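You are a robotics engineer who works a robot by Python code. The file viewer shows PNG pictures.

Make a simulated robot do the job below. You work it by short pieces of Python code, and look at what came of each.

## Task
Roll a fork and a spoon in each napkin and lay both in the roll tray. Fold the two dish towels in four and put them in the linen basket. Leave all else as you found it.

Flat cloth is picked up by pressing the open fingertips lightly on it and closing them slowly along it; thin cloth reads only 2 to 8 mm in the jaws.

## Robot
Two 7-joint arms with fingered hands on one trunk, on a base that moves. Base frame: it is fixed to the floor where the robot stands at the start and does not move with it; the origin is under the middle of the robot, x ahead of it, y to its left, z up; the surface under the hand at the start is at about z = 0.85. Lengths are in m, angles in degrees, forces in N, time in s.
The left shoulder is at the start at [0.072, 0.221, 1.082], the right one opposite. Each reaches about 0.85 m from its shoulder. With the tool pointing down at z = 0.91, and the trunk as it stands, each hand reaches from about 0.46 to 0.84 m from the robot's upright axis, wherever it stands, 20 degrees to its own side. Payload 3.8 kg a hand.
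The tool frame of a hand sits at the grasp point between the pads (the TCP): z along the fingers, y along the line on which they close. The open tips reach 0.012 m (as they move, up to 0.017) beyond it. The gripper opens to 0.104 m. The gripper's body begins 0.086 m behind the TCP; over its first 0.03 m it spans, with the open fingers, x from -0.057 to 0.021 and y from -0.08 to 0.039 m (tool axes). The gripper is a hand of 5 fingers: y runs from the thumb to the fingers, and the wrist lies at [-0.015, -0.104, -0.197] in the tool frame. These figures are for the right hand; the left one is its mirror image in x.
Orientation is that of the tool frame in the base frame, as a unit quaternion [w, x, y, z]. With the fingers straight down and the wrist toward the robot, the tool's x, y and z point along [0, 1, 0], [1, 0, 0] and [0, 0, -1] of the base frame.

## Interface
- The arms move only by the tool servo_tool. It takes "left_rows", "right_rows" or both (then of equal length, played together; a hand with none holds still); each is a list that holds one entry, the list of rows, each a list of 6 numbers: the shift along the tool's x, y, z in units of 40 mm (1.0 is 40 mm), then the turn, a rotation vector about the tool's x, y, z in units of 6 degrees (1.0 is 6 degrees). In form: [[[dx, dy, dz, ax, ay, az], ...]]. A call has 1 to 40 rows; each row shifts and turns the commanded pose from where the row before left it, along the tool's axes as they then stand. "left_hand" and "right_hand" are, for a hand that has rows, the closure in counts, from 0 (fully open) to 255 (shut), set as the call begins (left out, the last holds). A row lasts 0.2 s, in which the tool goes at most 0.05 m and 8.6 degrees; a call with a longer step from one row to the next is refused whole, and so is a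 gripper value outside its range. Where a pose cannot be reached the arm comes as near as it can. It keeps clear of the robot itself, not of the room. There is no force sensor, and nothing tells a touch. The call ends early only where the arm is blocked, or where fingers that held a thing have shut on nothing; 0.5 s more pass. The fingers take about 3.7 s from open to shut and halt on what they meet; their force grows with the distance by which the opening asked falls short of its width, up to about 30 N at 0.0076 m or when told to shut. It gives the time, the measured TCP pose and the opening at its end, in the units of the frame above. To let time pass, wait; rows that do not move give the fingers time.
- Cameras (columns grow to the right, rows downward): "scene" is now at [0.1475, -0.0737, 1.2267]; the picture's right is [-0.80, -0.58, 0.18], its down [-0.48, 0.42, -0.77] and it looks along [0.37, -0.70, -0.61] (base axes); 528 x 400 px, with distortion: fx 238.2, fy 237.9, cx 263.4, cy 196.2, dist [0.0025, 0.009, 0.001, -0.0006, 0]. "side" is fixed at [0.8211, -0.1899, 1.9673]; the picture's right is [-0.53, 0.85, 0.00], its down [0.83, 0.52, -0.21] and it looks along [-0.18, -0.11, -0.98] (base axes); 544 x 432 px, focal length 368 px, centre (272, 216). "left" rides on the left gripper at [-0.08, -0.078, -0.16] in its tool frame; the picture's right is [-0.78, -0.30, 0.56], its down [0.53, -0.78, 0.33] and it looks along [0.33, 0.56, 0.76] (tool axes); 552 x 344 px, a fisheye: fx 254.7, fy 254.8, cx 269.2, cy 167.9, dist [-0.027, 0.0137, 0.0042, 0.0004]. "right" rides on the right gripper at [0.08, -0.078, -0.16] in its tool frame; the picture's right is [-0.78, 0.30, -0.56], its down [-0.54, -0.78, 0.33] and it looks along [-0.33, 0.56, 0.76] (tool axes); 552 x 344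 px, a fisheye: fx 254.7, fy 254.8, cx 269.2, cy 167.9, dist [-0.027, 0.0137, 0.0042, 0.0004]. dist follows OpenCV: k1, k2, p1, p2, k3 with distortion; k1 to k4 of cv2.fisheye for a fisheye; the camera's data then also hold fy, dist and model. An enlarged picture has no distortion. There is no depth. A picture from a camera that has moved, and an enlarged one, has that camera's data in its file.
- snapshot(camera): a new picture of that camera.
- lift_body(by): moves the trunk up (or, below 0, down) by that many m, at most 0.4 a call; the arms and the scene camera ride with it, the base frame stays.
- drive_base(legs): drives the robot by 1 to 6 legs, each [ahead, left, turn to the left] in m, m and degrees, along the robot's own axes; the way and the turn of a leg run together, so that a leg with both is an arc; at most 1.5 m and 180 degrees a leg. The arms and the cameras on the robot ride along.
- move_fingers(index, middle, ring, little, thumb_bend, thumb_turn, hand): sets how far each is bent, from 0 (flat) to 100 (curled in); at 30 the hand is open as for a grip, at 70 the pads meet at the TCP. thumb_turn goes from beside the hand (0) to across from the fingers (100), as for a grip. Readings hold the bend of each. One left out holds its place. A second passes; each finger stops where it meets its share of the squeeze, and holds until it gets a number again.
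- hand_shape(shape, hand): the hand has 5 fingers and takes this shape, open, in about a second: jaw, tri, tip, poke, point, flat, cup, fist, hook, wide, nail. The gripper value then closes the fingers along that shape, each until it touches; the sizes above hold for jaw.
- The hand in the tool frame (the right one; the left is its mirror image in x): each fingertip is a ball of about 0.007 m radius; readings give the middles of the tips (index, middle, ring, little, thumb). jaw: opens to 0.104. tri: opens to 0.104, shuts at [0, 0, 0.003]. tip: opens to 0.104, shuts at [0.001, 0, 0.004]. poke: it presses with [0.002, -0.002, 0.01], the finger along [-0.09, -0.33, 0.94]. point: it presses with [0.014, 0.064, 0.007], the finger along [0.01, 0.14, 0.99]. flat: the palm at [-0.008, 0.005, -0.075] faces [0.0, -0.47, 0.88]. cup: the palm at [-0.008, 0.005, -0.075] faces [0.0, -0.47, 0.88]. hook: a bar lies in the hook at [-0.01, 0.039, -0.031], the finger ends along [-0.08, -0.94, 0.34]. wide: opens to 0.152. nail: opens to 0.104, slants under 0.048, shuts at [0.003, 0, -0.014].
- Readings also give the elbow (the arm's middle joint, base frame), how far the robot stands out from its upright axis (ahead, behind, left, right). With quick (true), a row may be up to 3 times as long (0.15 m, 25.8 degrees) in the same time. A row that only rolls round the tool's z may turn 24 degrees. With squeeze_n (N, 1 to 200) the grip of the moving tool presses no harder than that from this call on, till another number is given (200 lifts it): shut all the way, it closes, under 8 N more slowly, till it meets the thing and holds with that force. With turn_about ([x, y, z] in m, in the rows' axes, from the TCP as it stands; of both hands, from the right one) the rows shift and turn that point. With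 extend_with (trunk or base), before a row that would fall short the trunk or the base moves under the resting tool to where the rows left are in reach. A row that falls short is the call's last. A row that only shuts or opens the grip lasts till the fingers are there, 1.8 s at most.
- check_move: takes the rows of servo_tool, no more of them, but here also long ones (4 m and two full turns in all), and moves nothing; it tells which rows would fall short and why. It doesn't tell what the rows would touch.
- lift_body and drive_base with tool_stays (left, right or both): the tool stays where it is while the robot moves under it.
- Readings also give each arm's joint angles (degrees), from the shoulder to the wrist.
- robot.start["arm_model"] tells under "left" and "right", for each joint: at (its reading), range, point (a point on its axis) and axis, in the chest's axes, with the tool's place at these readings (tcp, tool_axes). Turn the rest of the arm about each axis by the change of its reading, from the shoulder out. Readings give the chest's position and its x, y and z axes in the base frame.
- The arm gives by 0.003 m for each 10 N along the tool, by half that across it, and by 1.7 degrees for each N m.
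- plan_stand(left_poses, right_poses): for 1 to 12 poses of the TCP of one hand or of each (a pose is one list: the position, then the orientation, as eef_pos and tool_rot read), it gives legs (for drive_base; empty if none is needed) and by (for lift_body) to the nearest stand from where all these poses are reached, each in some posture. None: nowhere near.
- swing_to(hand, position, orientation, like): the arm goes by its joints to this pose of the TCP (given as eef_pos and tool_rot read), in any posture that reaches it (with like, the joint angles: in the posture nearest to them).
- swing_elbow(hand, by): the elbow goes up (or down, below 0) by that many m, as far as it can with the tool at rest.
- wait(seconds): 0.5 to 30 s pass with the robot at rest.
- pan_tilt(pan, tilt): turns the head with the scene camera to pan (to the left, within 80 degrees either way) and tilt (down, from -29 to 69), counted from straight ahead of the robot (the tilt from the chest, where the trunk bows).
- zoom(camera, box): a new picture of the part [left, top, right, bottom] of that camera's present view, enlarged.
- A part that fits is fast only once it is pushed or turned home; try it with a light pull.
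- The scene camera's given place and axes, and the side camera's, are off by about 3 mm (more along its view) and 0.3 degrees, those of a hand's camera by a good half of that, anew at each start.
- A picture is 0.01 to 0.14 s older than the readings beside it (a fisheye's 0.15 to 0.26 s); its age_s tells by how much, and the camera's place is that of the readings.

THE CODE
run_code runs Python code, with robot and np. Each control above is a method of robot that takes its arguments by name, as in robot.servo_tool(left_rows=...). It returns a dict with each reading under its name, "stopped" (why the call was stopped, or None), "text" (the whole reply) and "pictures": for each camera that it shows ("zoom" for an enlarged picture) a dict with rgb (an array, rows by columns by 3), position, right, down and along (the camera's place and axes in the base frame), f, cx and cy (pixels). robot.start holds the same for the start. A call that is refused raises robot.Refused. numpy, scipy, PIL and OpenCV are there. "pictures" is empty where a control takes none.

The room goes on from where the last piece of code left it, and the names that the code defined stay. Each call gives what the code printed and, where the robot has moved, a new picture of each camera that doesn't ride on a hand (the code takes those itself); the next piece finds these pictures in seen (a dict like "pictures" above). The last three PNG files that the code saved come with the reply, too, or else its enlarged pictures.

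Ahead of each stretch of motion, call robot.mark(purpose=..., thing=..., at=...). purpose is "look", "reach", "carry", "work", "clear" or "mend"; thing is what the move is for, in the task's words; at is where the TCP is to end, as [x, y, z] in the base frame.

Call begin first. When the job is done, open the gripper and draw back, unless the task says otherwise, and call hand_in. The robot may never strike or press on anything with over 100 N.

Request:
begin()

```text
The code runs in /workdir/runs/start0.
time: 0.0
left_eef_pos: [0.4912, -0.0768, 1.0475]
left_tool_rot: [0.004, 0.707, 0.707, -0.001]
left_opening: 0.1037
left_shape: jaw
left_bend: [30.0, 30.0, 30.0, 30.0, 30.0, 97.0]
left_fingertips: [[-0.0056, 0.0579, 0.0033], [0.0107, 0.0592, 0.0044], [0.0272, 0.0593, 0.0], [0.0428, 0.057, -0.0187], [-0.0004, -0.0598, 0.0021]]
left_joint angles: [120.9, 13.3, -81.1, 98.2, 72.2, -96.4, 82.7]
left_elbow: [0.347, 0.2599, 1.178]
right_eef_pos: [0.3683, -0.4505, 0.9677]
right_tool_rot: [-0.003, 0.706, 0.708, 0.002]
right_opening: 0.1037
right_shape: jaw
right_bend: [30.0, 30.0, 30.0, 30.0, 30.0, 97.0]
right_fingertips: [[0.0059, 0.0585, 0.0032], [-0.0109, 0.059, 0.004], [-0.0281, 0.0596, 0.0005], [-0.0433, 0.057, -0.019], [-0.0001, -0.0592, 0.0022]]
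right_joint angles: [60.8, 135.6, -51.3, 128.8, 117.0, -40.5, -0.2]
right_elbow: [-0.0589, -0.4421, 1.2241]
trunk travel left (down, up): [-0.167, 0.289]
robot x, y, heading: [0.0013, 0.001, 0.1]
stands out: [0.57, 0.32, 0.32, 0.52]
chest position: [0.0334, -0.0001, 1.0904]
chest axes: [[0.976, 0.0001, -0.2176], [0.0, 1.0, 0.0001], [0.2176, -0.0001, 0.976]]
head pan, tilt: [-54.8, 31.1]
at 0 s; pictures: scene, side
```

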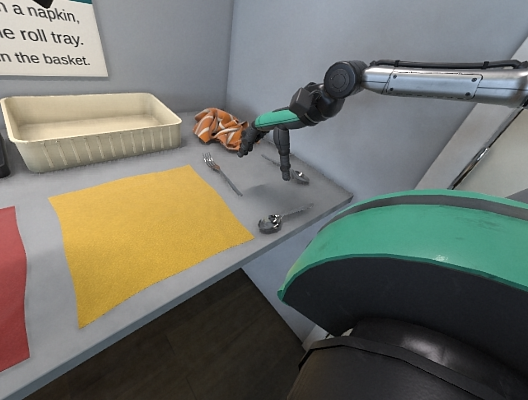

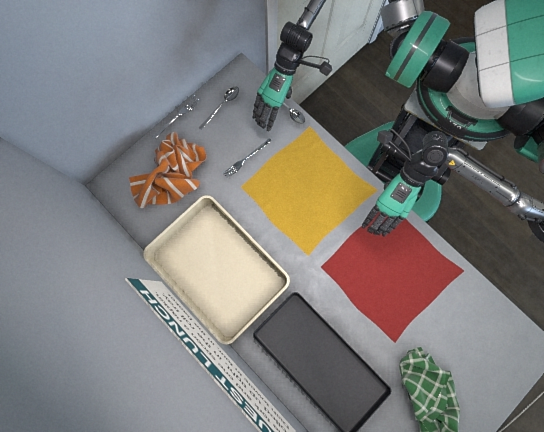

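```python
import os, json
from PIL import Image
print(os.getcwd())
print(robot.start.keys())
for k,v in robot.start['pictures'].items():
    print(k, {kk:(vv if kk!='rgb' else vv.shape) for kk,vv in v.items()})
print(json.dumps(robot.start['arm_model'], default=str))
r=robot.zoom(camera='side', box=[100,60,330,243])
z1=r['pictures']['zoom']; print({kk:(vv if kk!='rgb' else vv.shape) for kk,vv in z1.items()})
print(r['text'])
r=robot.zoom(camera='side', box=[280,200,544,432])
z2=r['pictures']['zoom']
r=robot.zoom(camera='scene', box=[150,80,380,255])
z3=r['pictures']['zoom']
```

```text
/workdir/runs/start0
dict_keys(['stopped', 'text', 'time', 'left_eef_pos', 'left_tool_rot', 'left_opening', 'left_shape', 'left_bend', 'left_fingertips', 'left_joint angles', 'left_elbow', 'right_eef_pos', 'right_tool_rot', 'right_opening', 'right_shape', 'right_bend', 'right_fingertips', 'right_joint angles', 'right_elbow', 'trunk travel left (down, up)', 'robot x, y, heading', 'stands out', 'chest position', 'chest axes', 'head pan, tilt', 'pictures', 'arm_model'])
scene {'position': array([ 0.1475, -0.0737,  1.2267]), 'right': array([-0.798 , -0.5758,  0.1779]), 'down': array([-0.4767,  0.4225, -0.7709]), 'along': array([ 0.3687, -0.7   , -0.6116]), 'f': 238.2, 'cx': 263.4, 'cy': 196.2, 'fy': 237.9, 'dist': array([ 0.0025,  0.009 ,  0.001 , -0.0006,  0.    ]), 'model': 'radial', 'age_s': 0.047, 'rgb': (400, 528, 3)}
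right {'position': array([ 0.2903, -0.3714,  1.128 ]), 'right': array([ 0.301 , -0.7786,  0.5507]), 'down': array([-0.7752, -0.536 , -0.3341]), 'along': array([ 0.5554, -0.3263, -0.7649]), 'f': 254.7, 'cx': 269.2, 'cy': 167.9, 'fy': 254.8, 'dist': array([-0.027 ,  0.0137,  0.0042,  0.0004]), 'model': 'fisheye', 'age_s': 0.256, 'rgb': (344, 552, 3)}
left {'position': array([ 0.4128, -0.1562,  1.2065]), 'right': array([-0.2919, -0.7801, -0.5533]), 'down': array([-0.7755,  0.5316, -0.3404]), 'along': array([ 0.5598,  0.3298, -0.7603]), 'f': 254.7, 'cx': 269.2, 'cy': 167.9, 'fy': 254.8, 'dist': array([-0.027 ,  0.0137,  0.0042,  0.0004]), 'model': 'fisheye', 'age_s': 0.196, 'rgb': (344, 552, 3)}
side {'position': array([ 0.8211, -0.1899,  1.9673]), 'right': array([-0.5332,  0.846 ,  0.    ]), 'down': array([ 0.8275,  0.5215, -0.2079]), 'along': array([-0.1759, -0.1108, -0.9782]), 'f': 367.9, 'cx': 272.0, 'cy': 216.0, 'age_s': 0.029, 'rgb': (432, 544, 3)}
{"left": {"at": [120.9, 13.31, -81.1, 98.23, 72.25, -96.43, 82.69], "range": [[-66.0, 170.0], [-23.0, 147.0], [-147.0, 147.0], [2.0, 144.0], [-164.0, 164.0], [-115.0, 115.0], [-172.0, 172.0]], "point": [[0.0397, 0.1522, 0.0002], [0.0397, 0.2212, 0.0002], [0.1129, 0.2414, 0.044], [0.287, 0.26, 0.1535], [0.3114, 0.1594, 0.1877], [0.3102, -0.0602, 0.2268], [0.3523, -0.0605, 0.1914]], "axis": [[0.0, -1.0, 0.0001], [-0.5137, 0.0001, 0.858], [-0.8349, -0.2302, -0.4999], [0.5381, -0.1506, -0.8293], [0.0051, 0.9845, -0.1755], [-0.6387, -0.1319, -0.7581], [-0.7652, 0.0049, 0.6438]], "slides": [false, false, false, false, false, false, false], "tcp": [0.4561, -0.0764, 0.058], "tool_axes": [[0.0008, 1.0, -0.0067], [0.9747, 0.0007, 0.2236], [0.2236, -0.0067, -0.9746]]}, "right": {"at": [60.8, 135.6, -51.31, 128.79, 116.99, -40.52, -0.17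], "range": [[-66.0, 170.0], [-23.0, 147.0], [-147.0, 147.0], [2.0, 144.0], [-164.0, 164.0], [-115.0, 115.0], [-172.0, 172.0]], "point": [[0.0397, -0.152, 0.0002], [0.0397, -0.221, 0.0002], [-0.0149, -0.2823, 0.0308], [-0.1193, -0.4418, 0.1103], [-0.0143, -0.4679, 0.1234], [0.2088, -0.467, 0.1233], [0.2506, -0.4666, 0.0876]], "axis": [[0.0, -1.0, 0.0001], [-0.4877, -0.0001, -0.873], [-0.6237, -0.6996, 0.3485], [-0.0012, 0.4467, 0.8947], [1.0, 0.0037, -0.0005], [0.0036, -1.0, -0.0081], [0.7598, 0.008, -0.6501]], "slides": [false, false, false, false, false, false, false], "tcp": [0.3532, -0.4503, -0.0467], "tool_axes": [[-0.0056, 1.0, 0.0058], [0.9765, 0.0042, 0.2156], [0.2156, 0.0069, -0.9765]]}}
{'position': array([ 0.8211, -0.1899,  1.9673]), 'right': array([-0.5332,  0.846 ,  0.    ]), 'down': array([ 0.8275,  0.5215, -0.2079]), 'along': array([-0.1759, -0.1108, -0.9782]), 'f': 868.4, 'cx': 406.6, 'cy': 368.3, 'age_s': 0.029, 'rgb': (432, 544, 3)}
2.36 times; it has an f, cx and cy of its own
at 0 s; pictures: 002_zoom.png, 003_zoom.png, 004_zoom.png
```

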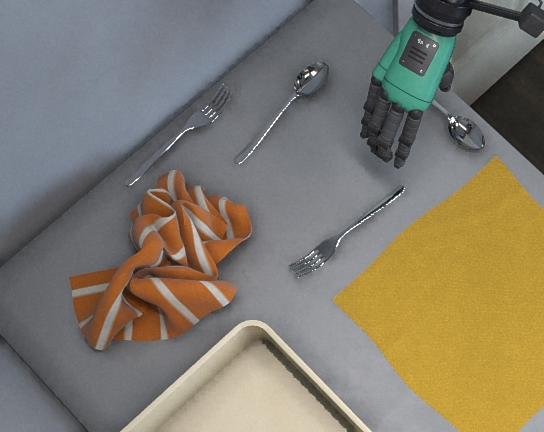

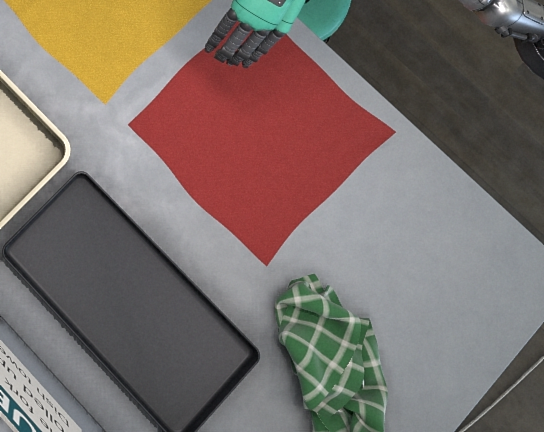

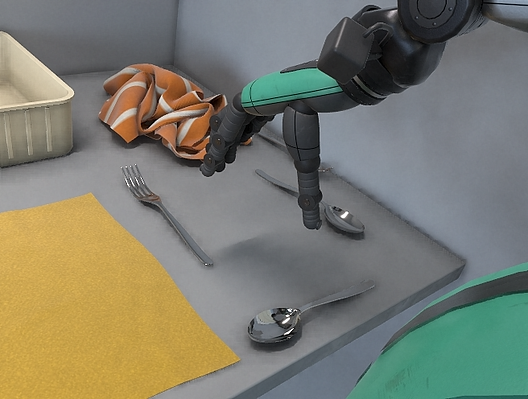

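```python
import cv2
from scipy.spatial.transform import Rotation as Rot, Slerp
from PIL import ImageDraw
TZ=0.85
def proj(c,P):
    P=np.atleast_2d(np.asarray(P,float))-c['position']
    x=P@c['right'];y=P@c['down'];z=P@c['along']
    f=c['f'];fy=c.get('fy',f);m=c.get('model',None)
    if m=='fisheye':
        r=np.hypot(x,y);th=np.arctan2(r,z);k=c['dist']
        td=th*(1+k[0]*th**2+k[1]*th**4+k[2]*th**6+k[3]*th**8)
        s=td/np.maximum(r,1e-9);u=x*s;v=y*s
    else:
        z=np.where(z<1e-3,1e-3,z)
        u=x/z;v=y/z
        if m=='radial':
            k=c['dist'];r2=u*u+v*v;g=1+k[0]*r2+k[1]*r2**2+k[4]*r2**3
            u,v=u*g+2*k[2]*u*v+k[3]*(r2+2*u*u), v*g+k[2]*(r2+2*v*v)+2*k[3]*u*v
    return np.stack([u*f+c['cx'],v*fy+c['cy']],-1)
def ray(c,uv):
    f=c['f'];fy=c.get('fy',f);m=c.get('model',None)
    K=np.array([[f,0,c['cx']],[0,fy,c['cy']],[0,0,1.]])
    p=np.array(uv,float).reshape(1,1,2)
    if m=='fisheye': n=cv2.fisheye.undistortPoints(p,K,np.array(c['dist'][:4],float)).ravel()
    elif m=='radial': n=cv2.undistortPoints(p,K,np.array(c['dist'],float)).ravel()
    else: n=np.array([(uv[0]-c['cx'])/f,(uv[1]-c['cy'])/fy])
    d=n[0]*c['right']+n[1]*c['down']+c['along']
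    return d/np.linalg.norm(d)
def onz(c,uv,z=None):
    z=TZ if z is None else z
    d=ray(c,uv);t=(z-c['position'][2])/d[2]
    return c['position']+t*d
def tri(*obs):
    A=np.zeros((3,3));b=np.zeros(3)
    for c,uv in obs:
        d=ray(c,uv);M=np.eye(3)-np.outer(d,d);A+=M;b+=M@c['position']
    p=np.linalg.solve(A,b)
    res=[np.linalg.norm(np.cross(p-c['position'],ray(c,uv))) for c,uv in obs]
    return p,np.round(res,4)
def ortho(c,x0,x1,y0,y1,ppm=1000,z=None,grid=0.05,name=None,marks=None):
    z=TZ if z is None else z
    H=int((x1-x0)*ppm);W=int((y1-y0)*ppm)
    xs=x1-(np.arange(H)+.5)/ppm;ys=y1-(np.arange(W)+.5)/ppm
    X,Y=np.meshgrid(xs,ys,indexing='ij')
    P=np.stack([X.ravel(),Y.ravel(),np.full(X.size,z)],-1)
    cs=c if isinstance(c,list) else [c]
    im=np.zeros((H,W,3),np.uint8)
    for cc in cs:
        uv=proj(cc,P).reshape(H,W,2).astype(np.float32)
        rgb=np.ascontiguousarray(cc['rgb'])
        a=cv2.remap(rgb,uv[...,0],uv[...,1],cv2.INTER_CUBIC)
        ok=(uv[...,0]>1)&(uv[...,1]>1)&(uv[...,0]<rgb.shape[1]-2)&(uv[...,1]<rgb.shape[0]-2)
        im[ok]=a[ok]
    raw=im.copy()
    I=Image.fromarray(im);d=ImageDraw.Draw(I,'RGBA')
    if grid:
        for x in np.arange(np.ceil(x0/grid)*grid,x1,grid):
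            r=(x1-x)*ppm;d.line([(0,r),(W,r)],fill=(0,255,255,60));d.text((1,r-10),'%.2f'%x,fill=(255,255,255,255))
        for y in np.arange(np.ceil(y0/grid)*grid,y1,grid):
            cx=(y1-y)*ppm;d.line([(cx,0),(cx,H)],fill=(0,255,255,60));d.text((cx+1,1),'%.2f'%y,fill=(255,255,255,255))
    if marks is not None:
        for m in marks:
            r=(x1-m[0])*ppm;cx=(y1-m[1])*ppm;d.ellipse([cx-3,r-3,cx+3,r+3],outline=(255,0,255,255))
    if name: I.save(name)
    return raw
def zoom(cam,box):
    return robot.zoom(camera=cam,box=[int(b) for b in box])['pictures']['zoom']
def snap(cam):
    return robot.snapshot(camera=cam)['pictures'][cam]
def sidemap(x0,x1,y0,y1,ppm=1000,z=None,name='map.png',tile=120,grid=0.05,marks=None,cam='side'):
    c=snap(cam);z=TZ if z is None else z
    uv=proj(c,[[x,y,z] for x in (x0,x1) for y in (y0,y1)])
    Hh,Ww=c['rgb'].shape[:2]
    l,t=np.maximum(uv.min(0)-2,0);r,b=np.minimum(uv.max(0)+2,[Ww,Hh])
    cs=[c];tw=tile;th=int(tile*Hh/Ww)
    for u in np.arange(l,r,tw-4):
        for v in np.arange(t,b,th-4):
            u0=min(u,Ww-tw);v0=min(v,Hh-th)
            cs.append(zoom(cam,[u0,v0,u0+tw,v0+th]))
    return ortho(cs,x0,x1,y0,y1,ppm,z,grid,name,marks)
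S0=robot.start['pictures']
m=sidemap(0.1,1.0,-0.85,0.75,ppm=900,tile=180)
Image.fromarray(S0['left']['rgb']).save('l.png');Image.fromarray(S0['right']['rgb']).save('r.png')
```

```text
at 0 s; pictures: map.png, l.png, r.png
```

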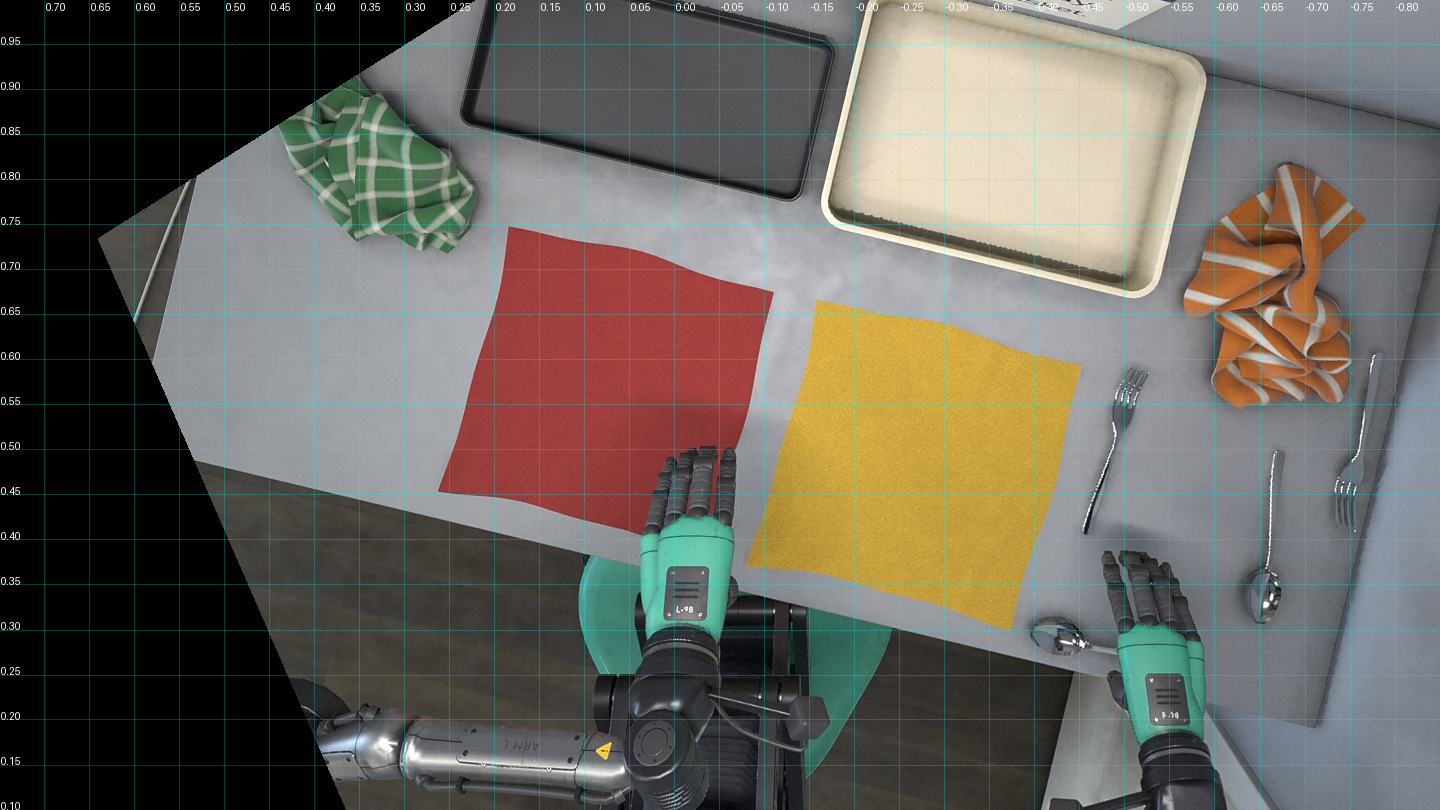

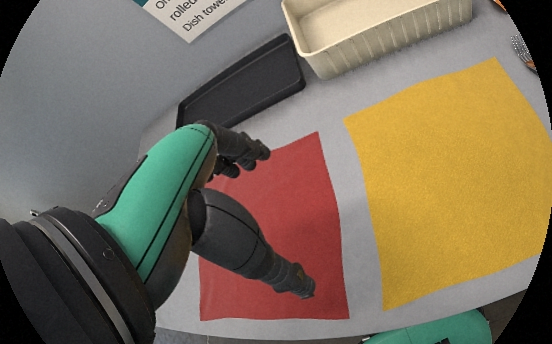

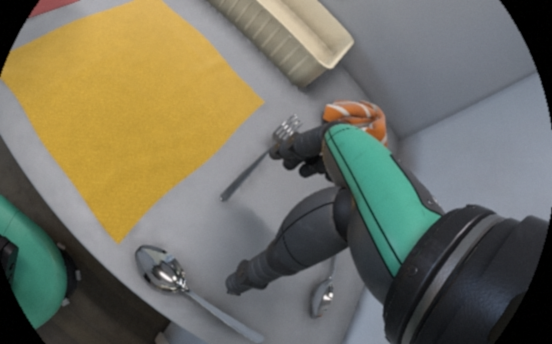

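```python
z=zoom('side',[115,260,325,432])
im=Image.fromarray(z['rgb']).resize((1088,864),Image.LANCZOS).rotate(132,expand=True,resample=Image.BICUBIC)
im.save('sign.png')
za=zoom('scene',[0,150,270,355])
Image.fromarray(za['rgb']).resize((1056,800),Image.LANCZOS).save('a.png')
zb=zoom('side',[230,115,400,265])
Image.fromarray(zb['rgb']).resize((zb['rgb'].shape[1]*2,zb['rgb'].shape[0]*2),Image.LANCZOS).save('b.png')
print(za['rgb'].shape,zb['rgb'].shape)
```

```text
(399, 528, 3) (432, 544, 3)
at 0 s; pictures: sign.png, a.png, b.png
```

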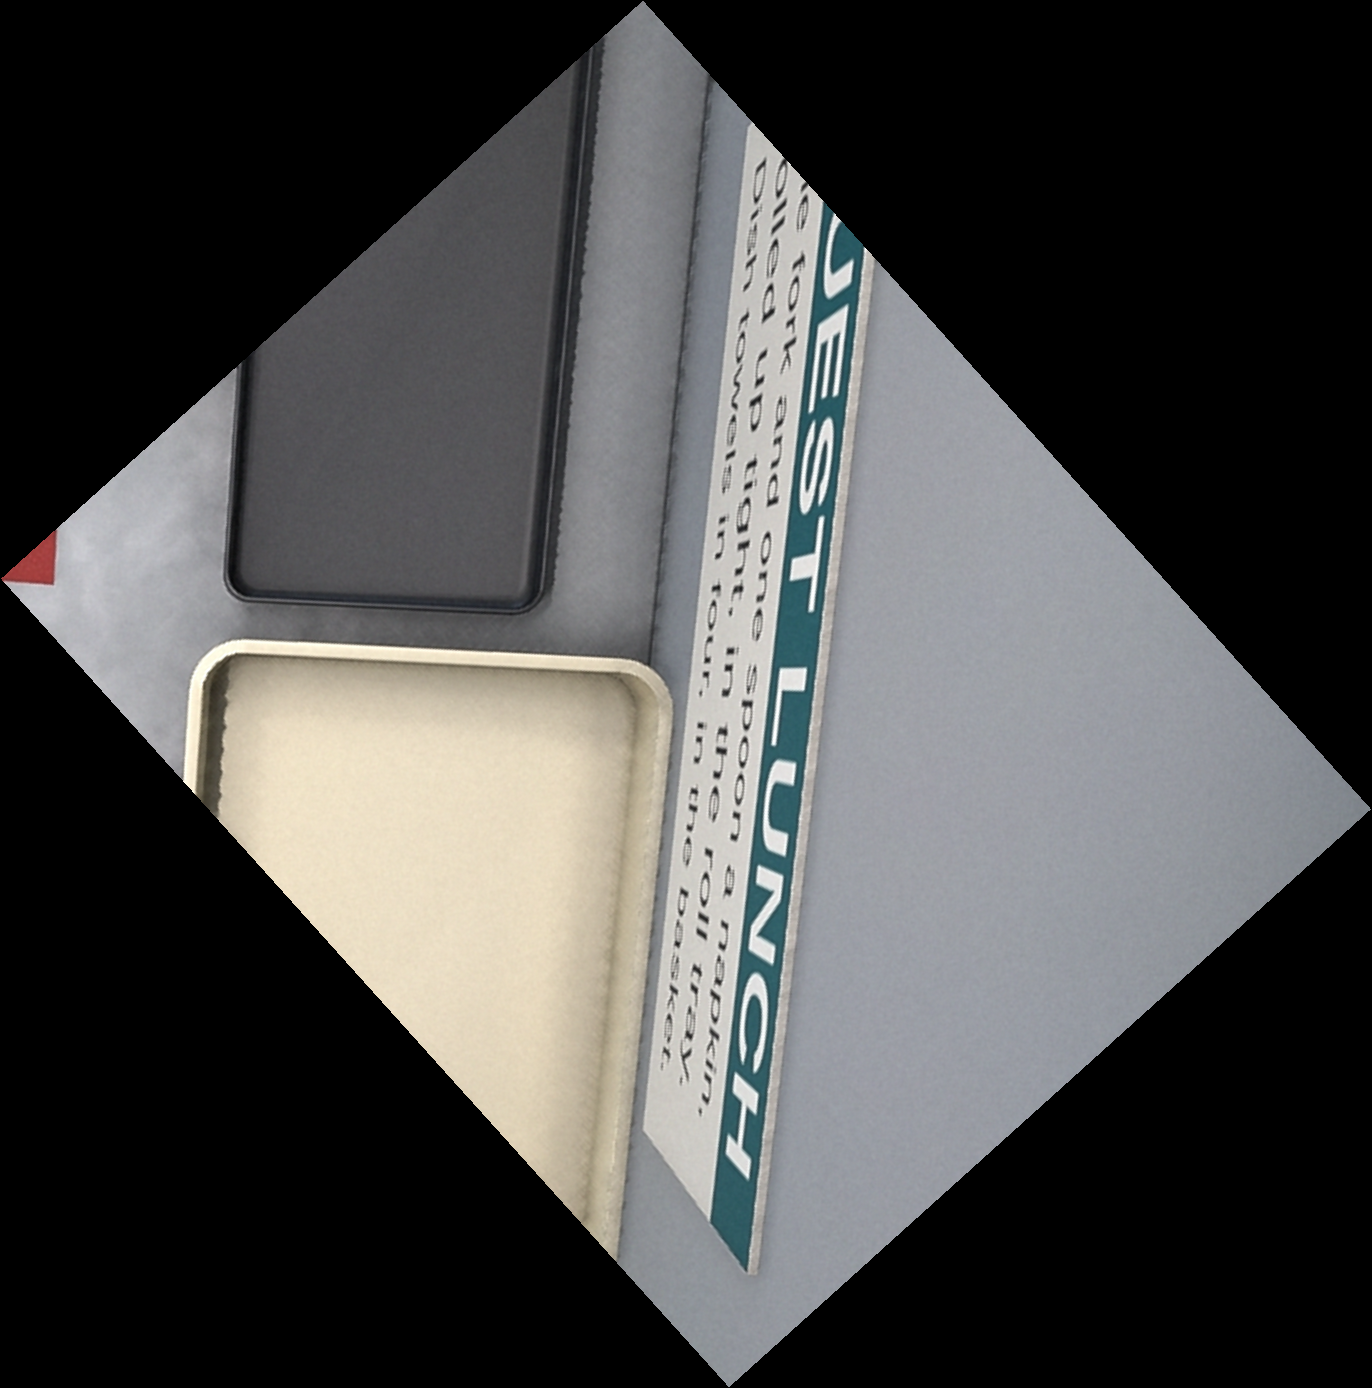

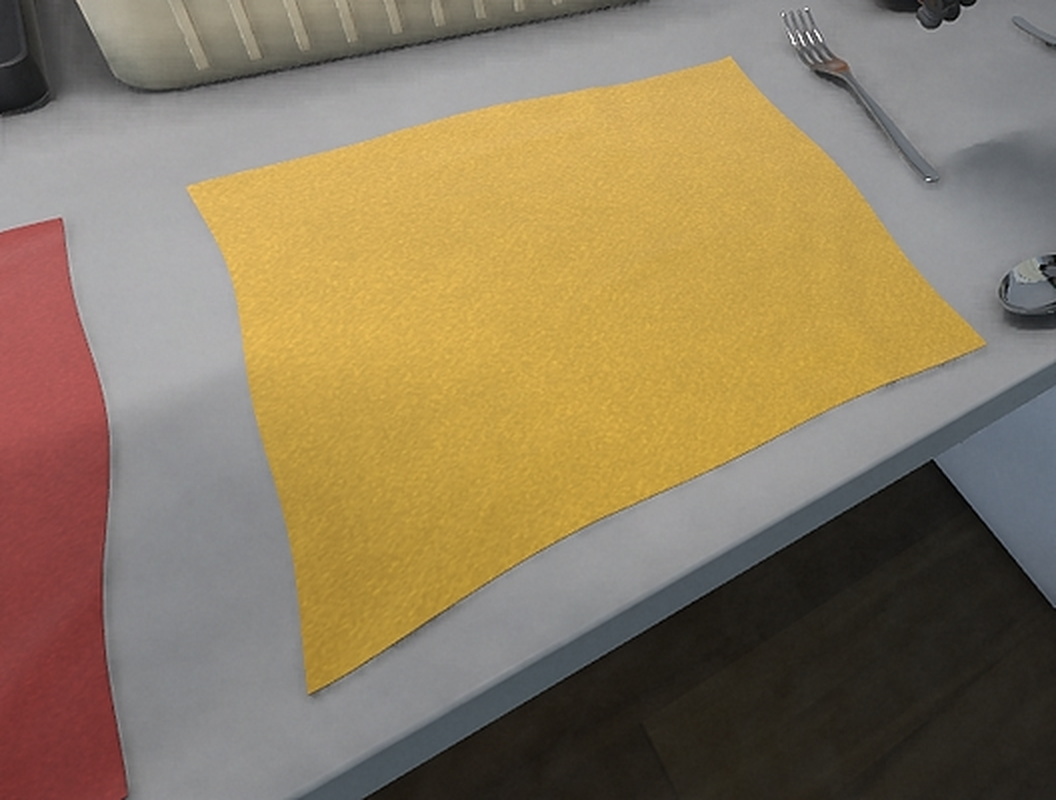

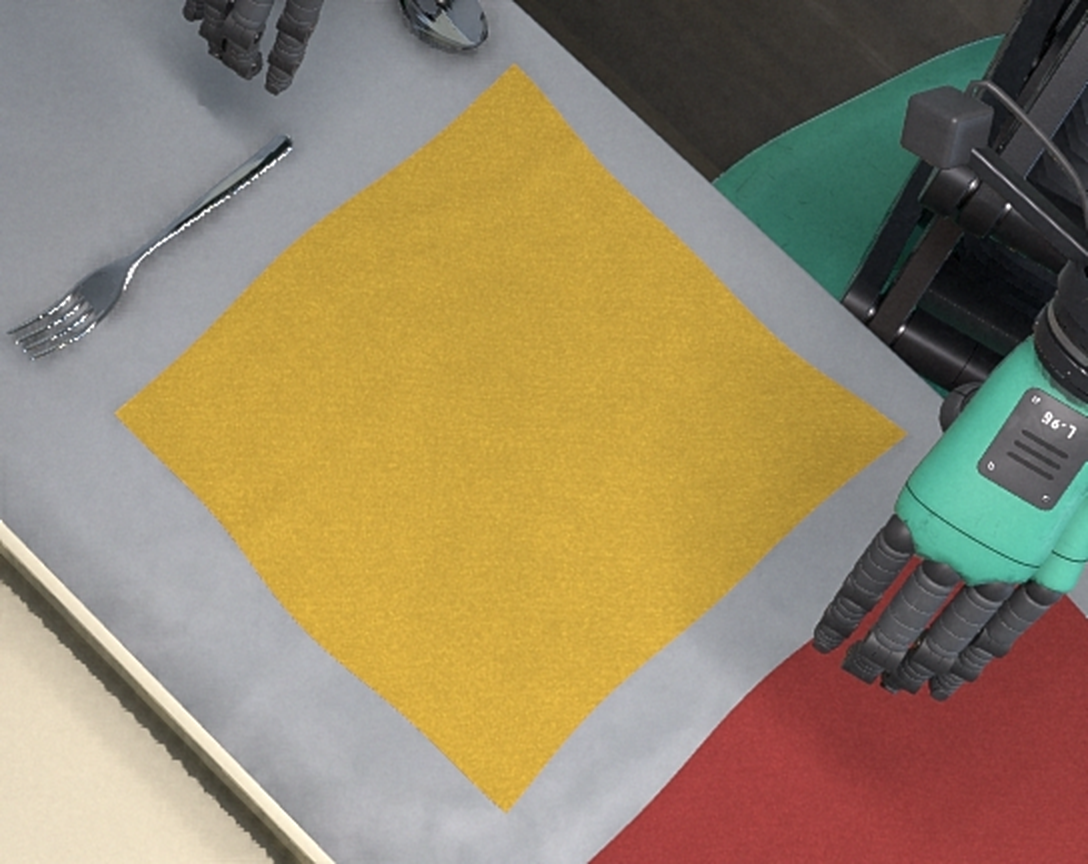

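```python
def h(p): return (np.array(p)+.5)/2-.5
pairs=[((187,186),(507,813)),((731,56),(115,413)),((987,344),(515,63)),((309,694),(907,434)),((936,180),(292,143))]
for a,b in pairs:
    print(tri((za,h(a)),(zb,h(b))), onz(za,h(a)).round(4), onz(zb,h(b)).round(4))
L=S0['left'];Rr=S0['right']
print('left cam',[onz(L,p).round(4) for p in [(343,119),(496,57),(385,310),(318,131),(350,318),(200,319)]])
print('right cam',[onz(Rr,p).round(4) for p in [(263,103),(120,242),(1,78)]])
print(tri((L,(343,119)),(zb,h((507,813)))),tri((L,(496,57)),(zb,h((115,413)))),tri((L,(385,310)),(zb,h((907,434)))))
print(tri((Rr,(263,103)),(zb,h((115,413)))),tri((Rr,(120,242)),(zb,h((515,63)))))
sc=S0['scene'];sd=S0['side']
print('basket rim', tri((sc,(181,121)),(sd,(207,196))), tri((sc,(150,94)),(sd,(144,255))), tri((sc,(16,144)),(sd,(290,283))))
print(robot.start['text'])
```

```text
(array([ 0.66660157, -0.15881734,  0.85486335]), array([0.0022, 0.0022])) [ 0.673  -0.1621  0.85  ] [ 0.6663 -0.1566  0.85  ]
(array([ 0.59397786, -0.45078549,  0.85760339]), array([0.0012, 0.0012])) [ 0.603 -0.46   0.85 ] [ 0.5931 -0.4515  0.85  ]
(array([ 0.30177885, -0.37132828,  0.85656946]), array([0.0001, 0.0001])) [ 0.3046 -0.3765  0.85  ] [ 0.2986 -0.3725  0.85  ]
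(array([ 0.37420034, -0.08048024,  0.85591757]), array([0.0017, 0.0017])) [ 0.3776 -0.0822  0.85  ] [ 0.372  -0.0782  0.85  ]
(array([ 0.40862078, -0.45380725,  0.85695889]), array([0.002, 0.002])) [ 0.413  -0.4632  0.85  ] [ 0.4074 -0.4538  0.85  ]
left cam [array([ 0.6728, -0.1617,  0.85  ]), array([ 0.5995, -0.4643,  0.85  ]), array([ 0.375 , -0.0858,  0.85  ]), array([ 0.6818, -0.1133,  0.85  ]), array([ 0.384 , -0.0359,  0.85  ]), array([0.46  , 0.2581, 0.85  ])]
right cam [array([ 0.5919, -0.4386,  0.85  ]), array([ 0.3077, -0.3648,  0.85  ]), array([ 0.3723, -0.1086,  0.85  ])]
(array([ 0.66726087, -0.15918793,  0.8578464 ]), array([0.0024, 0.0024])) (array([ 0.59393822, -0.45047525,  0.86302598]), array([0.0026, 0.0026])) (array([ 0.37375547, -0.08205066,  0.85053958]), array([0.004, 0.004]))
(array([ 0.5934057 , -0.44501128,  0.85000182]), array([0.0063, 0.0063])) (array([ 0.3071247 , -0.36728756,  0.86967357]), array([0.0021, 0.0021]))
basket rim (array([ 0.68481274, -0.49973365,  0.93641412]), array([0.0023, 0.0023])) (array([ 0.91924665, -0.55893701,  0.93002932]), array([0.0066, 0.0066])) (array([ 0.76791257, -0.16741388,  0.92572158]), array([0.0038, 0.0038]))
time: 0.0
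left_eef_pos: [0.4912, -0.0768, 1.0475]
left_tool_rot: [0.004, 0.707, 0.707, -0.001]
left_opening: 0.1037
left_shape: jaw
left_bend: [30.0, 30.0, 30.0, 30.0, 30.0, 97.0]
left_fingertips: [[-0.0056, 0.0579, 0.0033], [0.0107, 0.0592, 0.0044], [0.0272, 0.0593, 0.0], [0.0428, 0.057, -0.0187], [-0.0004, -0.0598, 0.0021]]
left_joint angles: [120.9, 13.3, -81.1, 98.2, 72.2, -96.4, 82.7]
left_elbow: [0.347, 0.2599, 1.178]
right_eef_pos: [0.3683, -0.4505, 0.9677]
right_tool_rot: [-0.003, 0.706, 0.708, 0.002]
right_opening: 0.1037
right_shape: jaw
right_bend: [30.0, 30.0, 30.0, 30.0, 30.0, 97.0]
right_fingertips: [[0.0059, 0.0585, 0.0032], [-0.0109, 0.059, 0.004], [-0.0281, 0.0596, 0.0005], [-0.0433, 0.057, -0.019], [-0.0001, -0.0592, 0.0022]]
right_joint angles: [60.8, 135.6, -51.3, 128.8, 117.0, -40.5, -0.2]
right_elbow: [-0.0589, -0.4421, 1.2241]
trunk travel left (down, up): [-0.167, 0.289]
robot x, y, heading: [0.0013, 0.001, 0.1]
stands out: [0.57, 0.32, 0.32, 0.52]
chest position: [0.0334, -0.0001, 1.0904]
chest axes: [[0.976, 0.0001, -0.2176], [0.0, 1.0, 0.0001], [0.2176, -0.0001, 0.976]]
head pan, tilt: [-54.8, 31.1]
at 0 s; pictures: none, as the robot has not moved
```

```python
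TZ=0.853
TH=np.radians(-13.4)
U=np.array([np.cos(TH),np.sin(TH),0]);V=np.array([-np.sin(TH),np.cos(TH),0]);Zv=np.array([0,0,1.])
RT=np.stack([U,V,Zv],1)   # table->base
def T2B(p): return RT@np.asarray(p,float)
def B2T(p): return RT.T@np.asarray(p,float)
def camT(c):
    d=dict(c)
    for k in ('position','right','down','along'): d[k]=RT.T@np.asarray(c[k])
    return d
_zoom=zoom;_snap=snap
def zoom(cam,box): return camT(robot.zoom(camera=cam,box=[int(b) for b in box])['pictures']['zoom'])
def snap(cam): return camT(robot.snapshot(camera=cam)['pictures'][cam])
m=sidemap(0.25,1.08,-0.75,0.7,ppm=1000,tile=180)
m=sidemap(0.32,0.85,-0.72,-0.25,ppm=2000,tile=92,name='m2.png')
z=zoom('scene',[215,90,400,230]);Image.fromarray(z['rgb']).resize((1056,800),Image.LANCZOS).save('a.png')
```

```text
at 0 s; pictures: map.png, m2.png, a.png
```

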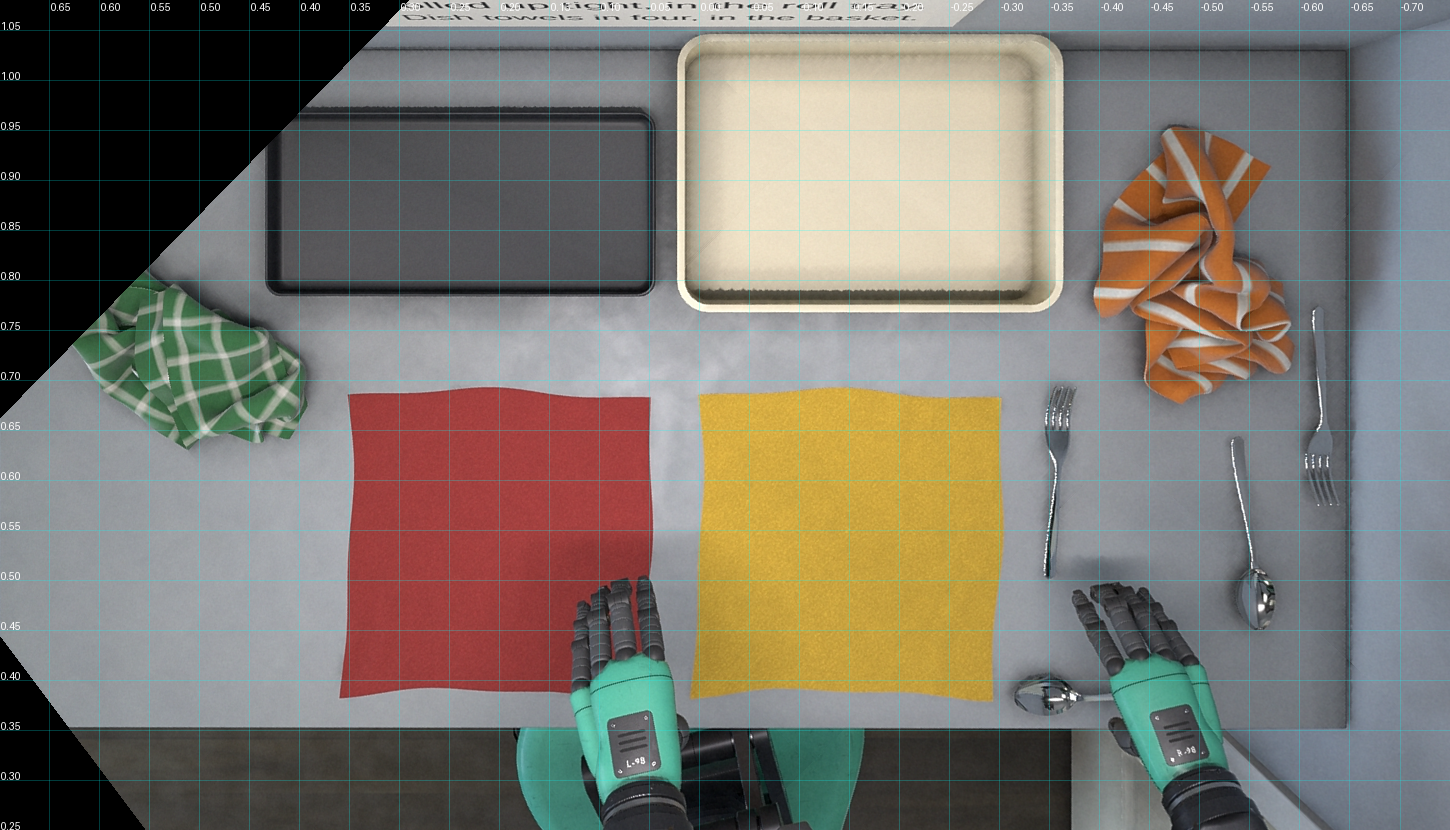

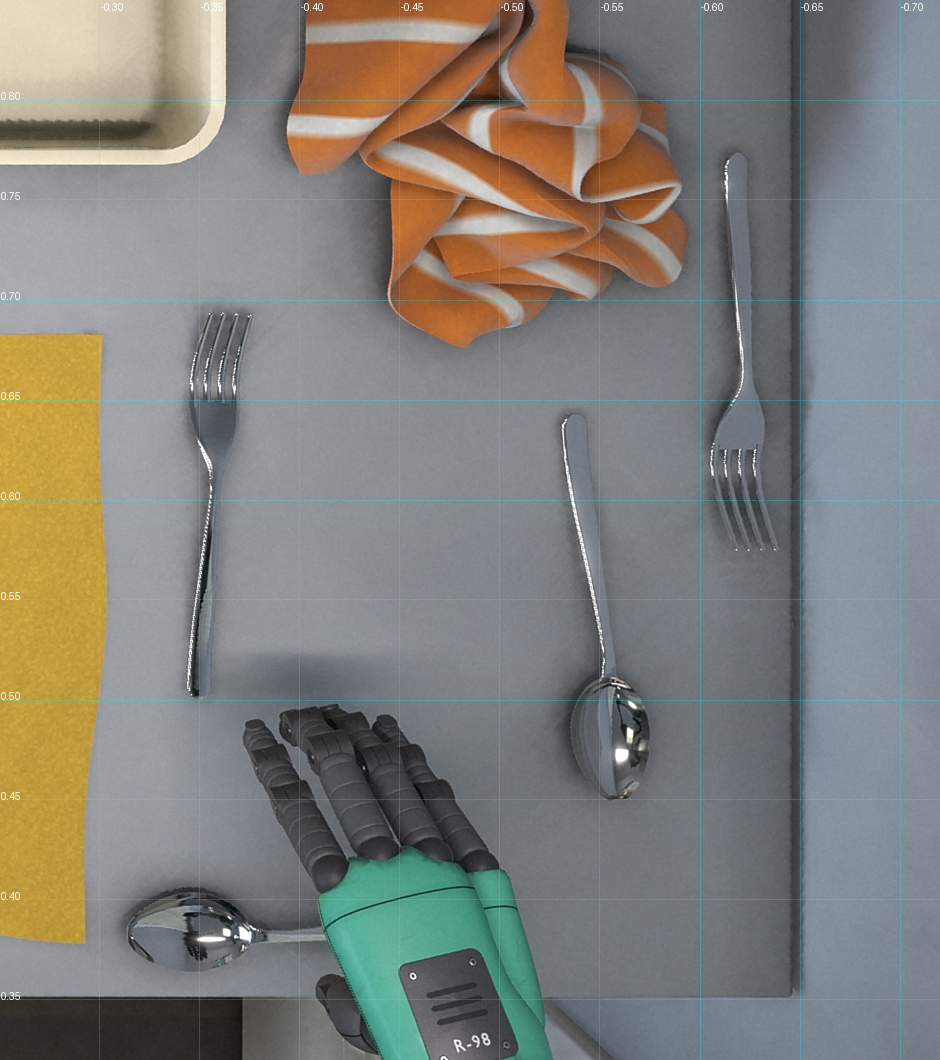

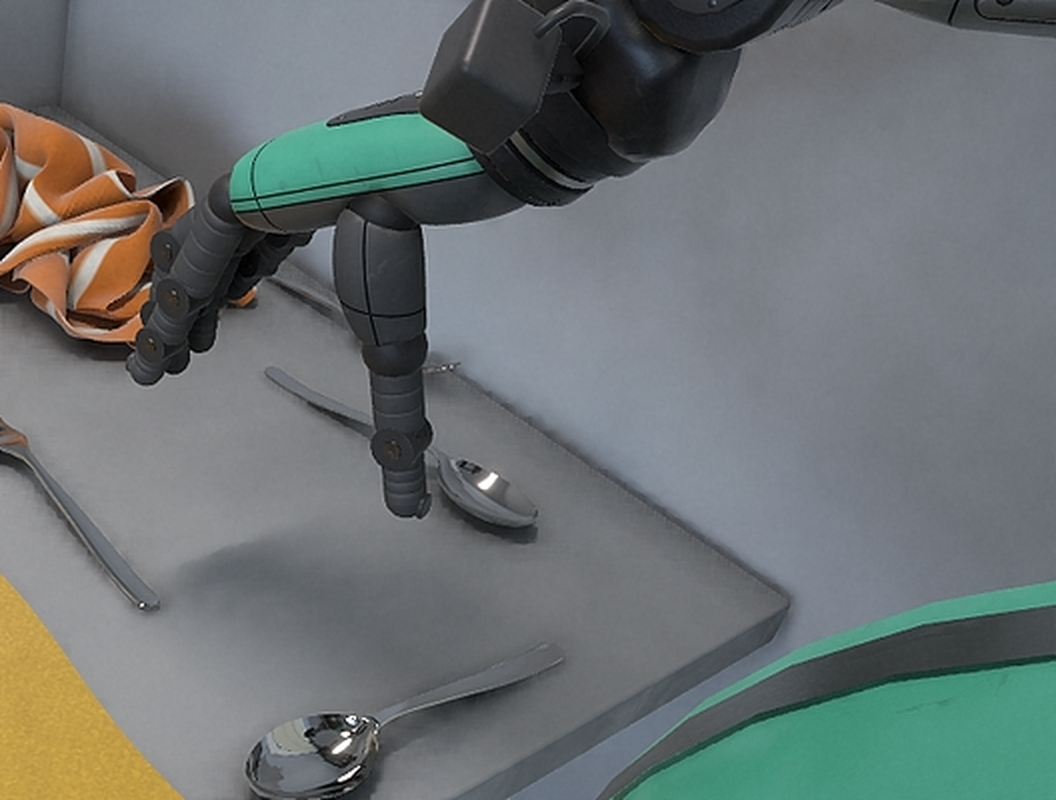

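```python
from scipy.optimize import least_squares
AM=robot.start['arm_model']
last=dict(robot.start)
def q2R(q): return Rot.from_quat([q[1],q[2],q[3],q[0]]).as_matrix()
def R2q(R):
    q=Rot.from_matrix(R).as_quat();return [float(q[3]),float(q[0]),float(q[1]),float(q[2])]
def chest(r=None):
    r=r or last
    return B2T(r['chest position']), RT.T@np.array(r['chest axes']).T
def _rot(a,t):
    K=np.array([[0,-a[2],a[1]],[a[2],0,-a[0]],[-a[1],a[0],0]]);return np.eye(3)+np.sin(t)*K+(1-np.cos(t))*K@K
_A={h:dict(at=np.array(AM[h]['at']),p=np.array(AM[h]['point']),a=np.array([np.array(a)/np.linalg.norm(a) for a in AM[h]['axis']]),
           rng=np.array(AM[h]['range']),tcp=np.array(AM[h]['tcp']),R=Rot.from_matrix(np.array(AM[h]['tool_axes']).T).as_matrix()) for h in ('left','right')}
def fk(h,q,ch=None):
    cp,cR=ch or chest();A=_A[h];R=cR.copy();t=cp.copy();pts=[];axs=[]
    for i in range(7):
        pts.append(R@A['p'][i]+t);axs.append(R@A['a'][i])
        Ri=_rot(A['a'][i],np.radians(q[i]-A['at'][i]));t=t+R@(A['p'][i]-Ri@A['p'][i]);R=R@Ri
    return R@A['tcp']+t,R@A['R'],np.array(pts),np.array(axs)
def ik(h,p,R,q0,ch=None,it=60,mar=3):
    q=np.array(q0,float);rng=_A[h]['rng']
    for k in range(it):
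        pp,RR,pts,ax=fk(h,q,ch)
        e=np.r_[p-pp,0.25*Rot.from_matrix(R@RR.T).as_rotvec()]
        if np.linalg.norm(e)<2e-4:break
        J=np.r_[np.cross(ax,pp-pts).T,0.25*ax.T];w=np.ones(7)
        for _ in range(3):
            Jw=J*w;dq=np.degrees(w*(Jw.T@np.linalg.solve(Jw@Jw.T+3e-4*np.eye(6),e)))
            bad=((q<=rng[:,0]+mar+1e-6)&(dq<0))|((q>=rng[:,1]-mar-1e-6)&(dq>0))
            if not bad.any():break
            w[bad]=0
        dq*=min(1,15/max(abs(dq).max(),1e-9));q=np.clip(q+dq,rng[:,0]+mar,rng[:,1]-mar)
    return q,np.linalg.norm(e)
R0=np.array([[0,1,0],[1,0,0],[0,0,-1.]]).T
def ori(yaw=0,pitch=0,roll=0):
    # pitch>0: fingers point back toward the wrist side (wrist comes over); roll: about tool y
    return Rot.from_euler('z',yaw,degrees=True).as_matrix()@R0@Rot.from_euler('x',pitch,degrees=True).as_matrix()@Rot.from_euler('y',roll,degrees=True).as_matrix()
def pose(h,r=None):
    r=r or last
    return B2T(r[h+'_eef_pos']),RT.T@q2R(r[h+'_tool_rot'])
for hh in ('left','right'):
    p,R,pts,ax=fk(hh,last[hh+'_joint angles']);print(p.round(4),pose(hh)[0].round(4),pts.round(3))
print(ori(0,30).round(2))
z=zoom('side',[240,0,440,150]);Image.fromarray(z['rgb']).resize((1088,864),Image.LANCZOS).save('a.png')
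zs=zoom('scene',[230,170,330,246]);Image.fromarray(zs['rgb']).resize((1056,800),Image.LANCZOS).save('b.png')
zf=zoom('scene',[175,140,275,216]);Image.fromarray(zf['rgb']).resize((1056,800),Image.LANCZOS).save('c.png')
```

```text
[0.4958 0.0394 1.0479] [0.4956 0.0391 1.0475] [[0.035 0.165 1.082]
 [0.019 0.232 1.082]
 [0.093 0.27  1.109]
 [0.277 0.333 1.178]
 [0.331 0.243 1.206]
 [0.389 0.031 1.244]
 [0.422 0.038 1.201]]
[ 0.4624 -0.3527  0.968 ] [ 0.4627 -0.3529  0.9677] [[ 0.105 -0.131  1.082]
 [ 0.121 -0.198  1.082]
 [ 0.09  -0.269  1.124]
 [ 0.045 -0.444  1.224]
 [ 0.153 -0.445  1.214]
 [ 0.365 -0.393  1.165]
 [ 0.397 -0.385  1.121]]
[[ 0.    0.87 -0.5 ]
 [ 1.    0.    0.  ]
 [ 0.   -0.5  -0.87]]
at 0 s; pictures: a.png, b.png, c.png
```

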